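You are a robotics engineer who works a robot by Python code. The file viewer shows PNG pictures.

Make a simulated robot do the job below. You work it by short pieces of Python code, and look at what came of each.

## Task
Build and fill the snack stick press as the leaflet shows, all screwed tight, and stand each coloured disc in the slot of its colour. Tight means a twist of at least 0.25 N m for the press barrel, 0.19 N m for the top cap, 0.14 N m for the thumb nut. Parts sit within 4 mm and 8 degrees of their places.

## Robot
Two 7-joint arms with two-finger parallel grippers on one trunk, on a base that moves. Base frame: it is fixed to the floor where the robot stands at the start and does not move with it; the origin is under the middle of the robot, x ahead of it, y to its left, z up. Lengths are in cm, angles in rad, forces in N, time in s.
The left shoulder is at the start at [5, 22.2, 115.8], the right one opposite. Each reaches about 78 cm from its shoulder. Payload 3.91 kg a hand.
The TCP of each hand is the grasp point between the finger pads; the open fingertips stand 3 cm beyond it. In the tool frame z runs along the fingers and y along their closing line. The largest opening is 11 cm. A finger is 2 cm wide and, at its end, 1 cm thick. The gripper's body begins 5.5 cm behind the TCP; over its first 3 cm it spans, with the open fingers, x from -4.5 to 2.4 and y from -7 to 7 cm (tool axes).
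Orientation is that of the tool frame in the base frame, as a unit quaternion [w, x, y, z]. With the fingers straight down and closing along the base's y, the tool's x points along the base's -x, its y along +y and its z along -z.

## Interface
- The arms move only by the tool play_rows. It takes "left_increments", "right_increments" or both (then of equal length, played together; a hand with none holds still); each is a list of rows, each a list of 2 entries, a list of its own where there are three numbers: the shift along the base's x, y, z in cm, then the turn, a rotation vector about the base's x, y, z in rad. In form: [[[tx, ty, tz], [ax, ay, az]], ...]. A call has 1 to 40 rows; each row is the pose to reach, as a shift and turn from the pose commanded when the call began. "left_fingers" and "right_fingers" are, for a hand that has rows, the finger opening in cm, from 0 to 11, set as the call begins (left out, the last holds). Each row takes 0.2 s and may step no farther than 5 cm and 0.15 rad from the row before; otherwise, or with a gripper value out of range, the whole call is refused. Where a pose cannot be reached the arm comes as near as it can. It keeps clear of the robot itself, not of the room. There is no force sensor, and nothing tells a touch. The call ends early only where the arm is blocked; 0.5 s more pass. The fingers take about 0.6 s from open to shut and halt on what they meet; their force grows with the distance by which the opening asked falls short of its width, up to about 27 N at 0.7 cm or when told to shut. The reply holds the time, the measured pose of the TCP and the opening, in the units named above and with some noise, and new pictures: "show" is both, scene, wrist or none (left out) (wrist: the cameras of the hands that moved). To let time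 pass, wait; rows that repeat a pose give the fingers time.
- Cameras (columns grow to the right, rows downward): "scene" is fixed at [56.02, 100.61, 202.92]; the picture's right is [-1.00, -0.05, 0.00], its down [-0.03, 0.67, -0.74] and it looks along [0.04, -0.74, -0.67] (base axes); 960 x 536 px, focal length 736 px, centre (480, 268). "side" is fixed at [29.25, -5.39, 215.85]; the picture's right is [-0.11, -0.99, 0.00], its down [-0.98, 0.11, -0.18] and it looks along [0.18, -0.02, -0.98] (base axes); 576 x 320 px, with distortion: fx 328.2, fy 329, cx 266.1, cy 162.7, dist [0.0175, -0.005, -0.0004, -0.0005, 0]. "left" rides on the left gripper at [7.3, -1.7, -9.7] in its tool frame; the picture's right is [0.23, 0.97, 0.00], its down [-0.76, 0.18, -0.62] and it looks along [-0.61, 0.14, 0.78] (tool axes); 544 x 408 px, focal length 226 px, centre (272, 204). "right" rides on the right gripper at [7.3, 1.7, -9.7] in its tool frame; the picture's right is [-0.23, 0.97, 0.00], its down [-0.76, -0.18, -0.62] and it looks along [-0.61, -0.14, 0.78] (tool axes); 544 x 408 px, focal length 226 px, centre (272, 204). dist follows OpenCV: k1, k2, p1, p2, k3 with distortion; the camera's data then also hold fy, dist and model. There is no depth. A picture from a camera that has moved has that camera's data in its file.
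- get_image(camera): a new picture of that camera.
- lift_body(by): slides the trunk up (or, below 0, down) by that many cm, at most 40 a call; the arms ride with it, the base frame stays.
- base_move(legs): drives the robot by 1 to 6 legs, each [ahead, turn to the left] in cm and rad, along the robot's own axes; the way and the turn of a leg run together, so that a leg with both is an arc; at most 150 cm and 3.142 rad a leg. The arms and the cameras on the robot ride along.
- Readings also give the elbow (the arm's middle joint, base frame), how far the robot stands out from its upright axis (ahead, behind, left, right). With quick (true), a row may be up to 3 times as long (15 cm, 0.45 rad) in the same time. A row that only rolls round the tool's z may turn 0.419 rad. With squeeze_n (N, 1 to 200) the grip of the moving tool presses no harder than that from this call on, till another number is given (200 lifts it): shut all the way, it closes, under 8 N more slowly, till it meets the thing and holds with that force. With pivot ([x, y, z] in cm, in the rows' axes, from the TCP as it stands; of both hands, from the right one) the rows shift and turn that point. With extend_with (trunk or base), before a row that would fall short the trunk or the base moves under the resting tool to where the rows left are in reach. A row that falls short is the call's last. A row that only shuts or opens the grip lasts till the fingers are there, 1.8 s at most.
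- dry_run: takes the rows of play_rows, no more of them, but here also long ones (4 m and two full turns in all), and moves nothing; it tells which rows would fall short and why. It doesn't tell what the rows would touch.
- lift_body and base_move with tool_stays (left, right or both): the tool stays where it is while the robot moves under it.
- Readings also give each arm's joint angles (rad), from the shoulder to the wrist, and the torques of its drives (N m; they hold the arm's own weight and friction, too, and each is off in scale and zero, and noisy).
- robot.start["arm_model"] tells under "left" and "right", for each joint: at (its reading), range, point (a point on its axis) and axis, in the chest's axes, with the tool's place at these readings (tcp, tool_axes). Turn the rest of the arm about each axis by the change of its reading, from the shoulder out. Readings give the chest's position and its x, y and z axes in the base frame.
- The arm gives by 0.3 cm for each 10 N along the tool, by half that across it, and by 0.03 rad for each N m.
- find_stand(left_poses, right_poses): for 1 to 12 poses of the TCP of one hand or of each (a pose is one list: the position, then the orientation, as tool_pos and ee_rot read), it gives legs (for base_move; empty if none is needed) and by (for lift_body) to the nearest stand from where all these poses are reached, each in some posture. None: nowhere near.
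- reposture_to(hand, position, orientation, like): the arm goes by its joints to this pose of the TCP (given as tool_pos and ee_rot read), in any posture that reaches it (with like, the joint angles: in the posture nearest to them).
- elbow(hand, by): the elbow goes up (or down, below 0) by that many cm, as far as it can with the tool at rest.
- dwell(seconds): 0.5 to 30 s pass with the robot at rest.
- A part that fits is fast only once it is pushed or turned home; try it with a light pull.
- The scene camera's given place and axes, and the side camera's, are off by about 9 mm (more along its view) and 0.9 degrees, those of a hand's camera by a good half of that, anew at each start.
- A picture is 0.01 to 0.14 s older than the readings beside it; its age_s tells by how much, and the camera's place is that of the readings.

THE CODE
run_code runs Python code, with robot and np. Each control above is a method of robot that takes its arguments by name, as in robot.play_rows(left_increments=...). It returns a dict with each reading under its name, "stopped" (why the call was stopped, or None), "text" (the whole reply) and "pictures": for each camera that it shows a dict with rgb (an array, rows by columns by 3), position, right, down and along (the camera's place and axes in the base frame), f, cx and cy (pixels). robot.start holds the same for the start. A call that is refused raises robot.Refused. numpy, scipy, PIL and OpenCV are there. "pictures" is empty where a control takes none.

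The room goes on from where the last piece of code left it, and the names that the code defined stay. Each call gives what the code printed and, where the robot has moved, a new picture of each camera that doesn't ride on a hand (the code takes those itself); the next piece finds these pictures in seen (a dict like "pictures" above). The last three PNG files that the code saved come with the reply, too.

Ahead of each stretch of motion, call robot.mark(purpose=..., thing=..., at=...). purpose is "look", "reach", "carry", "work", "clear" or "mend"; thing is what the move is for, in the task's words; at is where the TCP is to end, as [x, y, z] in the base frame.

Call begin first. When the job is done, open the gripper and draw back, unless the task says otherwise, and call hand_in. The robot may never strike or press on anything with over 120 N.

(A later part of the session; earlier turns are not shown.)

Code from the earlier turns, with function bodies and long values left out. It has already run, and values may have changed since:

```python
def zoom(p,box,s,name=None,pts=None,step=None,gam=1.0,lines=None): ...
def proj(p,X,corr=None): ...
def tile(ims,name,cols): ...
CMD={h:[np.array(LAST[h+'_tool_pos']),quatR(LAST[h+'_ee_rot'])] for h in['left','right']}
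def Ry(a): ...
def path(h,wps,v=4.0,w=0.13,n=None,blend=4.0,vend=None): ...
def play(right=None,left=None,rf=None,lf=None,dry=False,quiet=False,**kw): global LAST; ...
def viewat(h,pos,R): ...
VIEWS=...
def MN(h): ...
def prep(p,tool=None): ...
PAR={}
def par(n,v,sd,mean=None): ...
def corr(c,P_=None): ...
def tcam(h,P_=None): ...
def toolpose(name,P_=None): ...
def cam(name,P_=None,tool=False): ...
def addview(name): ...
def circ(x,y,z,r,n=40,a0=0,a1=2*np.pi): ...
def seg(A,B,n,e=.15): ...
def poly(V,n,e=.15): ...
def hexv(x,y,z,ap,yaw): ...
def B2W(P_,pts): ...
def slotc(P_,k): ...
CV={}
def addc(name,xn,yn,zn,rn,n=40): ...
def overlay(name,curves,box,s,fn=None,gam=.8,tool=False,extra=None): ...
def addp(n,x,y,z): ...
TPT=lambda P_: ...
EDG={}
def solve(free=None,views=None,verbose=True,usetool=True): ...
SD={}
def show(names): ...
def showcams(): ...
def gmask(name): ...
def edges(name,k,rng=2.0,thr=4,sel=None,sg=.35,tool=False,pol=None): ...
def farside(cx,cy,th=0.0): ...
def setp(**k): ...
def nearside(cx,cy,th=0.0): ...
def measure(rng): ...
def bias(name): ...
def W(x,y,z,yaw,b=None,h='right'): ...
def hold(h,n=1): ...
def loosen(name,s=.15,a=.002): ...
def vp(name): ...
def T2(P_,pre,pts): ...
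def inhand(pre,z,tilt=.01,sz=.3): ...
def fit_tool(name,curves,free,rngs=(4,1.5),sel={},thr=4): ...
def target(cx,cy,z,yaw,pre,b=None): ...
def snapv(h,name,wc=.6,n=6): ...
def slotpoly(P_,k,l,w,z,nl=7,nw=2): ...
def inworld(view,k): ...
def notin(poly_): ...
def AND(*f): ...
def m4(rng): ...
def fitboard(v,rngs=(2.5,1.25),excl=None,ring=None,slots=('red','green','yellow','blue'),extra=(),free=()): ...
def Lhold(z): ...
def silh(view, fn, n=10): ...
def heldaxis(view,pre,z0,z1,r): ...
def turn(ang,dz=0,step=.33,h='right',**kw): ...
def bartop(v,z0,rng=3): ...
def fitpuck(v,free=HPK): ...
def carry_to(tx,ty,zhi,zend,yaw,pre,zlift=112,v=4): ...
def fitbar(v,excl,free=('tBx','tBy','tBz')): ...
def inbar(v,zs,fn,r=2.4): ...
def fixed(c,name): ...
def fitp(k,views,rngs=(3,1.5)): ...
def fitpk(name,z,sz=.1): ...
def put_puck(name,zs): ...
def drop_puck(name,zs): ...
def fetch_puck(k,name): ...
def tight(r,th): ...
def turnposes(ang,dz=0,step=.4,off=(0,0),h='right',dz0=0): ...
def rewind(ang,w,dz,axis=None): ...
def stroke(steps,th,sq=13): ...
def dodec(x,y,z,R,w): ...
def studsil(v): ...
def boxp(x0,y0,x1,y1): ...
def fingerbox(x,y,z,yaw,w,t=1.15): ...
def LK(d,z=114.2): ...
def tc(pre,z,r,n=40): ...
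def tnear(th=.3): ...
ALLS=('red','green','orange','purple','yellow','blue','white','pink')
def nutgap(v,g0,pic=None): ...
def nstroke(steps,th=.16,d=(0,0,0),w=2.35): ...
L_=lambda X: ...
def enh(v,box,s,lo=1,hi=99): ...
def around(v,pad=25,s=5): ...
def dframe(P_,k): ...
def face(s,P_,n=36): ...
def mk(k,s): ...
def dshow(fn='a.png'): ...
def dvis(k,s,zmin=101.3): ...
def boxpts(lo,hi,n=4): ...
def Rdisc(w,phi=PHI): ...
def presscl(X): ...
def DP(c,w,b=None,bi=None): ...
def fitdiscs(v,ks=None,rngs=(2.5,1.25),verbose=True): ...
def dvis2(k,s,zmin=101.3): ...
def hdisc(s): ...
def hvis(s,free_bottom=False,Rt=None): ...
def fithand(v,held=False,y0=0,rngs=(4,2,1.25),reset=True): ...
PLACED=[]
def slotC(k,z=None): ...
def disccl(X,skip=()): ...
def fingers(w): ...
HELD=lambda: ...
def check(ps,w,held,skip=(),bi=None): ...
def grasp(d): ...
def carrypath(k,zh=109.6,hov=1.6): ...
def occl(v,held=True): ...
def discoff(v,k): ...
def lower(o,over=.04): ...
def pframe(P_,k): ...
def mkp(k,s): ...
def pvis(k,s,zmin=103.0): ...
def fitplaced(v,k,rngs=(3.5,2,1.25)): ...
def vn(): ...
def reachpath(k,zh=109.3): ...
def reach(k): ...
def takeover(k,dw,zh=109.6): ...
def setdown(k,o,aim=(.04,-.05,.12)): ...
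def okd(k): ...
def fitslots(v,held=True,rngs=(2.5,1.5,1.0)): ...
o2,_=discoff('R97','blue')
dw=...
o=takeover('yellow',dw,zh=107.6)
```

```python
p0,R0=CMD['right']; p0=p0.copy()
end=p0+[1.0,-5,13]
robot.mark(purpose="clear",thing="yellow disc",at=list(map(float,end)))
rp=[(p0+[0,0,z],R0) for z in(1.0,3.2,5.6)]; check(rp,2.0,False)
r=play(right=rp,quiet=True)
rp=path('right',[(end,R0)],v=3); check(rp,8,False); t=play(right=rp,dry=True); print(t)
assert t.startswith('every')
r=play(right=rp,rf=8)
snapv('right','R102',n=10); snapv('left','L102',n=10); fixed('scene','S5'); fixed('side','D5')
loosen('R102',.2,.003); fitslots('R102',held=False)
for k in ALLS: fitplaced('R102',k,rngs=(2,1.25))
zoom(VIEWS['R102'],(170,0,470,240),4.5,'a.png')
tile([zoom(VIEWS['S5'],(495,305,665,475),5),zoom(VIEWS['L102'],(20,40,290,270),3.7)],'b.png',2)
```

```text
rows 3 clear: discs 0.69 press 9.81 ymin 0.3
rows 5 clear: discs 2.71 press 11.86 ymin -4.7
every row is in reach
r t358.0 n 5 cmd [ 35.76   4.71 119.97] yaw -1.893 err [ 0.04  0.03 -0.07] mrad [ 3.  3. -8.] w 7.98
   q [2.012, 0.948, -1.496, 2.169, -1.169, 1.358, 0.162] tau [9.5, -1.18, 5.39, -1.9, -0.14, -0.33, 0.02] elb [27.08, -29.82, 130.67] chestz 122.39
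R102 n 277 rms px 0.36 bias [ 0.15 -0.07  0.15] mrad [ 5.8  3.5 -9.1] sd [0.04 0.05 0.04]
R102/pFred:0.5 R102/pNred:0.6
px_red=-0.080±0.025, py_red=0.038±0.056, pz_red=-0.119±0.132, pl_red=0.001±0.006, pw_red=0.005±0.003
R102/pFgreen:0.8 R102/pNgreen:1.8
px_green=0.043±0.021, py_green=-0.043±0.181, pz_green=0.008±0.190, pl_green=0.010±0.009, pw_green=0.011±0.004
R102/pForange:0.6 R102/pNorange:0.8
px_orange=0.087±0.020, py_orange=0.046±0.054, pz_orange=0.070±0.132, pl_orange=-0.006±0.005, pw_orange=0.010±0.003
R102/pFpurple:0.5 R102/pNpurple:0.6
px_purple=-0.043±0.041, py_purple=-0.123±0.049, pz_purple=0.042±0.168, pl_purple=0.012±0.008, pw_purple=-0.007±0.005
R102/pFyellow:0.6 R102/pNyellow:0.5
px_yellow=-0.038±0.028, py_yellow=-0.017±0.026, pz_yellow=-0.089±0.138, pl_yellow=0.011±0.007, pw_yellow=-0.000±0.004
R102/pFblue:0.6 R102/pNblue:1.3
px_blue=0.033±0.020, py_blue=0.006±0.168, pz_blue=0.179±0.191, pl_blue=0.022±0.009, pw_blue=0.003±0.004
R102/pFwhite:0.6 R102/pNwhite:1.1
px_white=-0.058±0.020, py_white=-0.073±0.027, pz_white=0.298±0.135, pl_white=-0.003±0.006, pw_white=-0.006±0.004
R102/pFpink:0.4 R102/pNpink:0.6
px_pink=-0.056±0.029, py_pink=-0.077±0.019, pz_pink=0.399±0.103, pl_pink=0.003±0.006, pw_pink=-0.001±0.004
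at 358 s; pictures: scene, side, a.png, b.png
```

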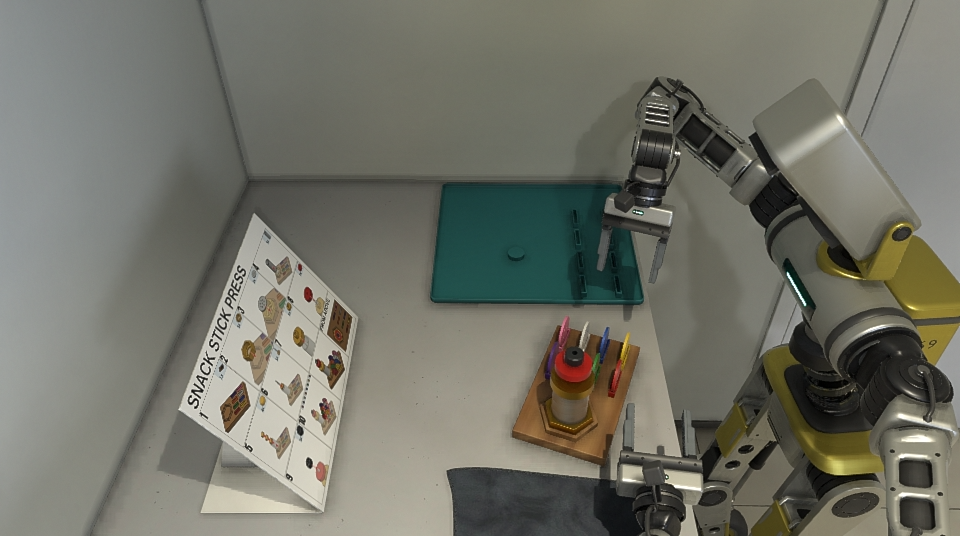

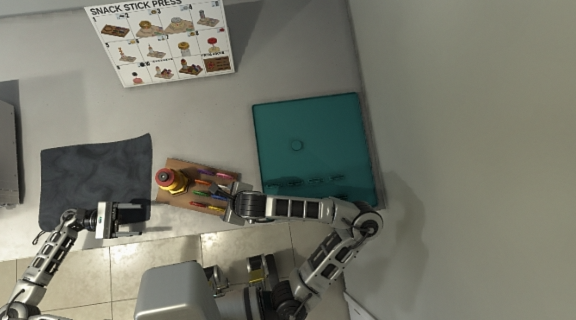

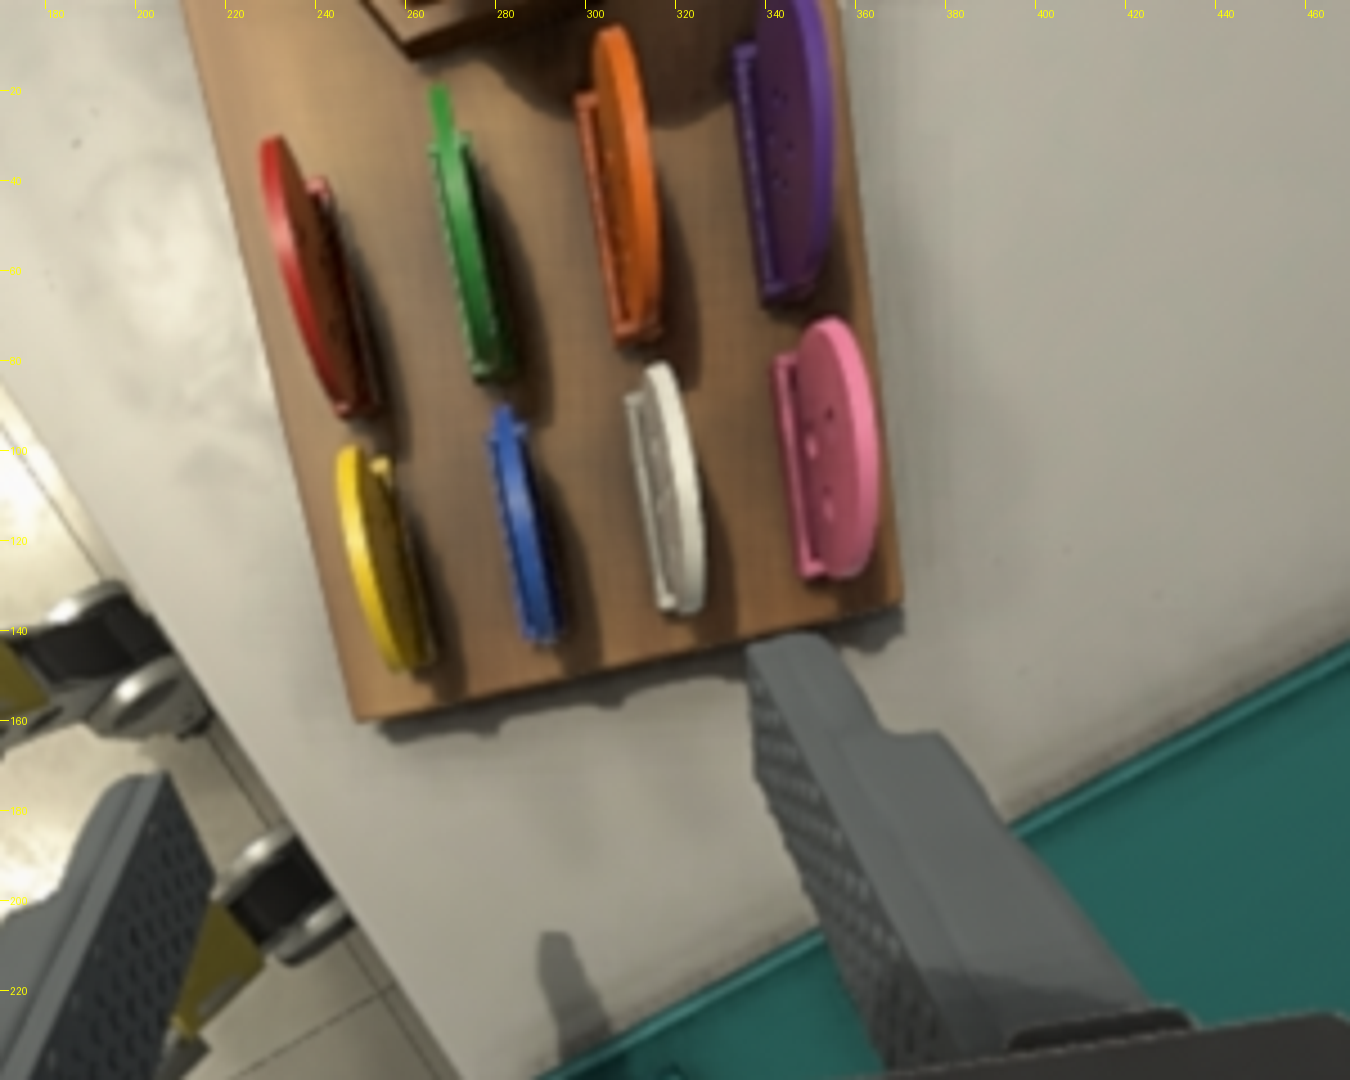

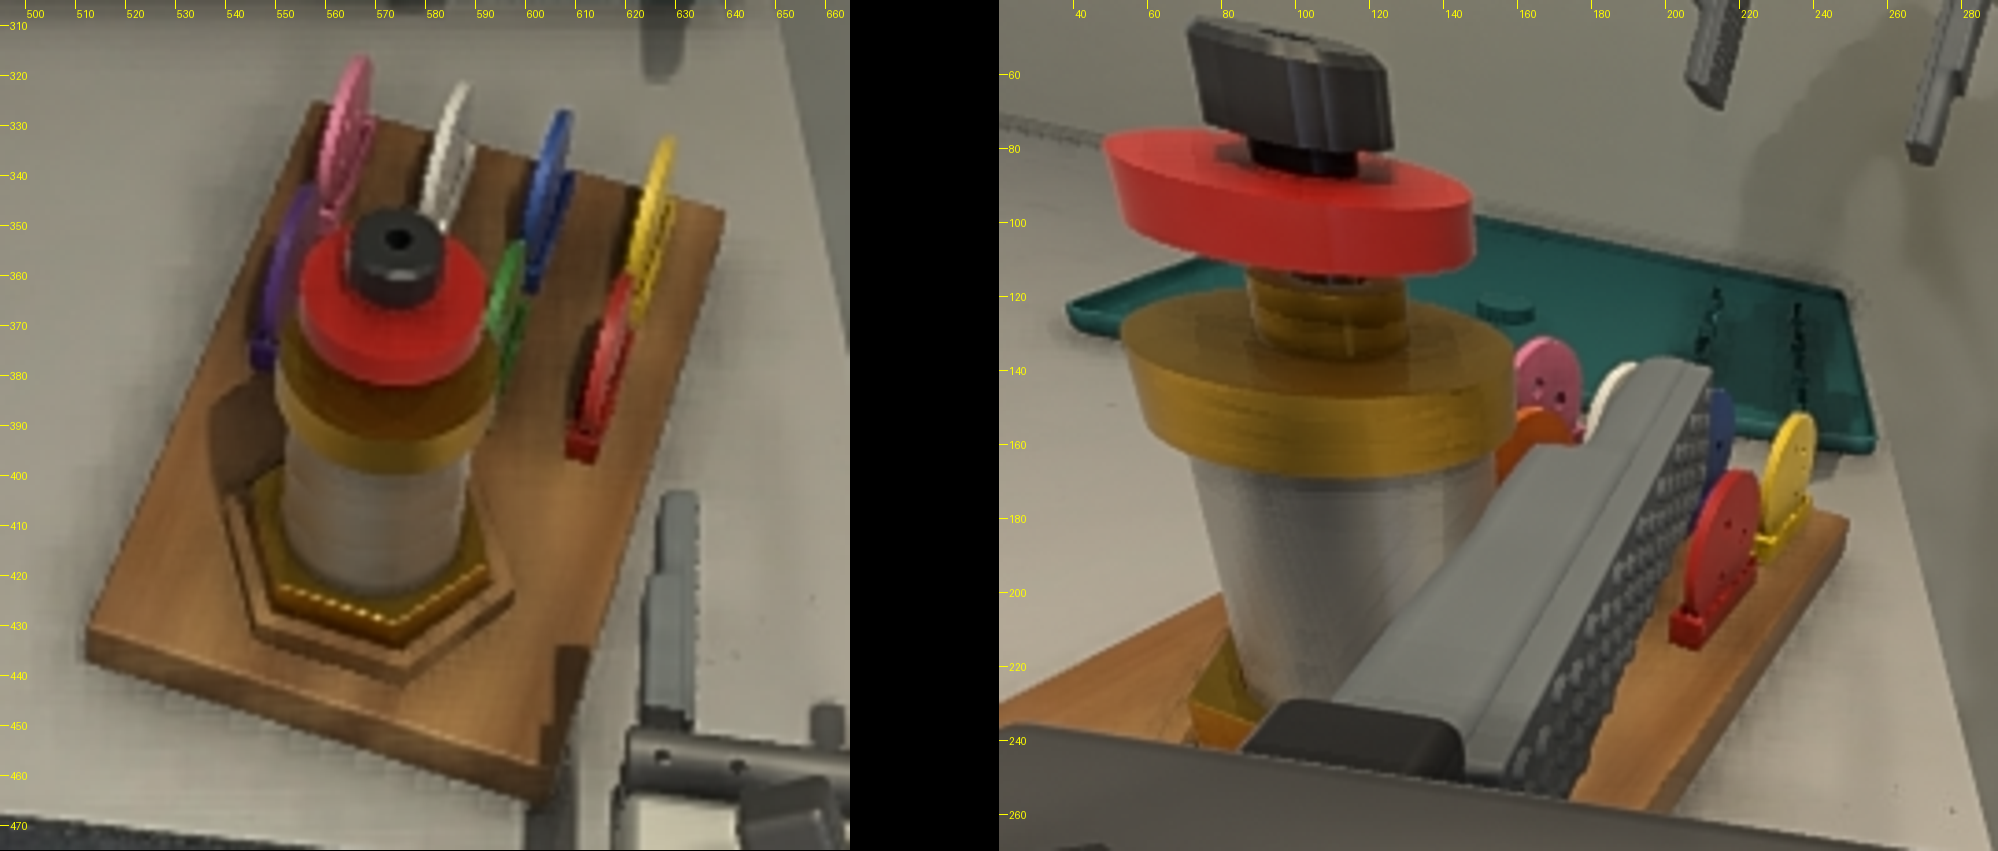

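```python
for k in ALLS: PAR['pz_'+k]=.1
loosen('L102',.2,.003); PAR.update(kx2=45.87,kz2=115.46,nx=45.88,nb=115.48)
v='L102'; fing=notin([(95,280),(150,185),(183,135),(213,135),(213,175),(175,270)])
for rng in(2.5,1.25):
    edges(v,'capT',rng=rng,thr=6,sel=notin(boxp(85,108,133,140))); edges(v,'board',rng=rng,thr=8,sg=.6,sel=notin([(60,100),(160,100),(215,135),(215,175),(175,280),(60,280)]))
    edges(v,'knT',rng=rng,thr=6,sel=notin(boxp(70,60,130,90))); edges(v,'knB',rng=rng,thr=6,sel=nearside('kx2','ky2',.3))
    edges(v,'nutTW',rng=rng,thr=6,sel=farside('kx2','ky2',.4)); edges(v,'colW',rng=rng,thr=6,sel=nearside('kx2','ky2',.3))
    for k in('red','yellow'): edges(v,'so_'+k,rng=1.25,thr=6,sel=lambda i,X_,c: 2<=i<9)
    for k in('red','yellow','pink','orange','white','blue'):
        for a,s in(('pF',1),('pN',-1)): edges(v,a+k,rng=min(rng,2),thr=6,sel=AND(pvis(k,s,106.3),fing,notin(boxp(60,100,160,260))))
    for k in ALLS:
        if k in('orange','green'): continue
        for a,s in(('pF',1),('pN',-1)): edges('S5',a+k,rng=1.25,thr=6,sel=pvis(k,s,105.),sg=.6)
    fr=['kz2','kx2','nx','nb']+['pz_'+k for k in ALLS]
    solve(free=fr+vp(v),views=[v,'S5'],verbose=False)
show(fr); print(bias('L102'))
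overlay('L102',['capT','knT','knB','nutTW','colW']+['pN'+k for k in('red','yellow','pink','orange','white','blue')],(40,35,270,230),6,'a.png')
```

```text
kz2=115.440±0.008, kx2=46.035±0.015, nx=45.887±0.037, nb=115.476±0.010, pz_red=0.059±0.029, pz_green=0.000±0.200, pz_orange=0.057±0.028, pz_purple=-0.040±0.076, pz_yellow=0.143±0.037, pz_blue=-0.036±0.097, pz_white=0.125±0.093, pz_pink=0.120±0.029
(array([0.36, 0.22, 0.03]), array([ 0.,  0., -0.]))
at 358 s; pictures: a.png
```

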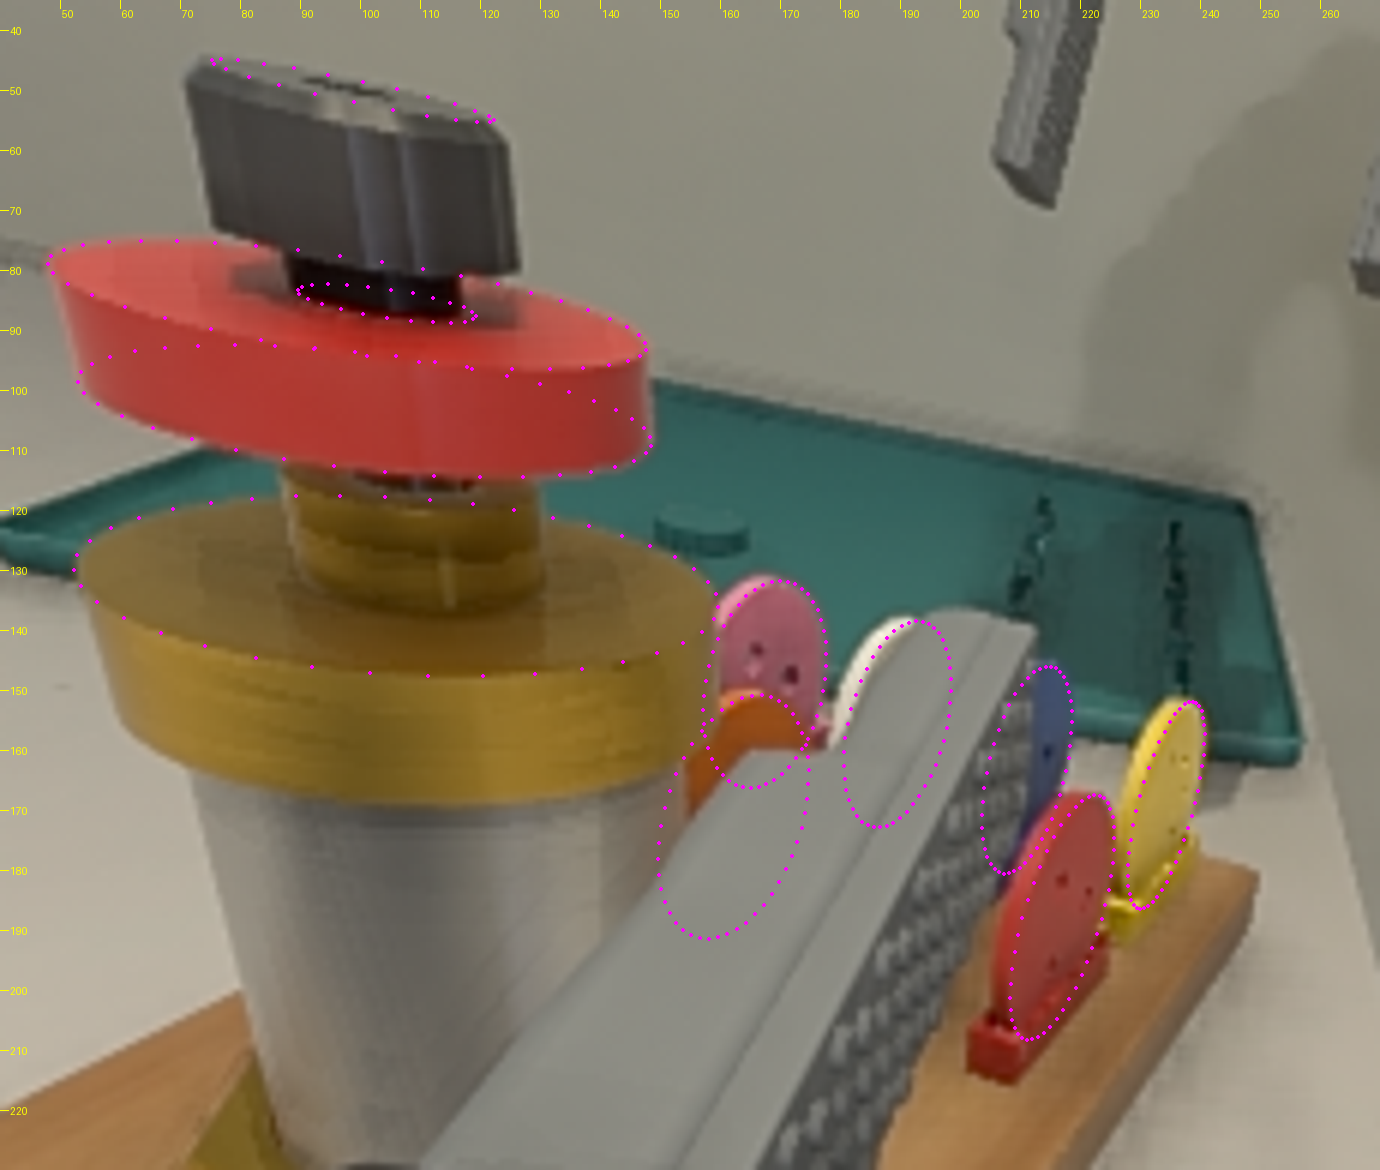

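Request:
hand_in()

```text
Handed in.
```

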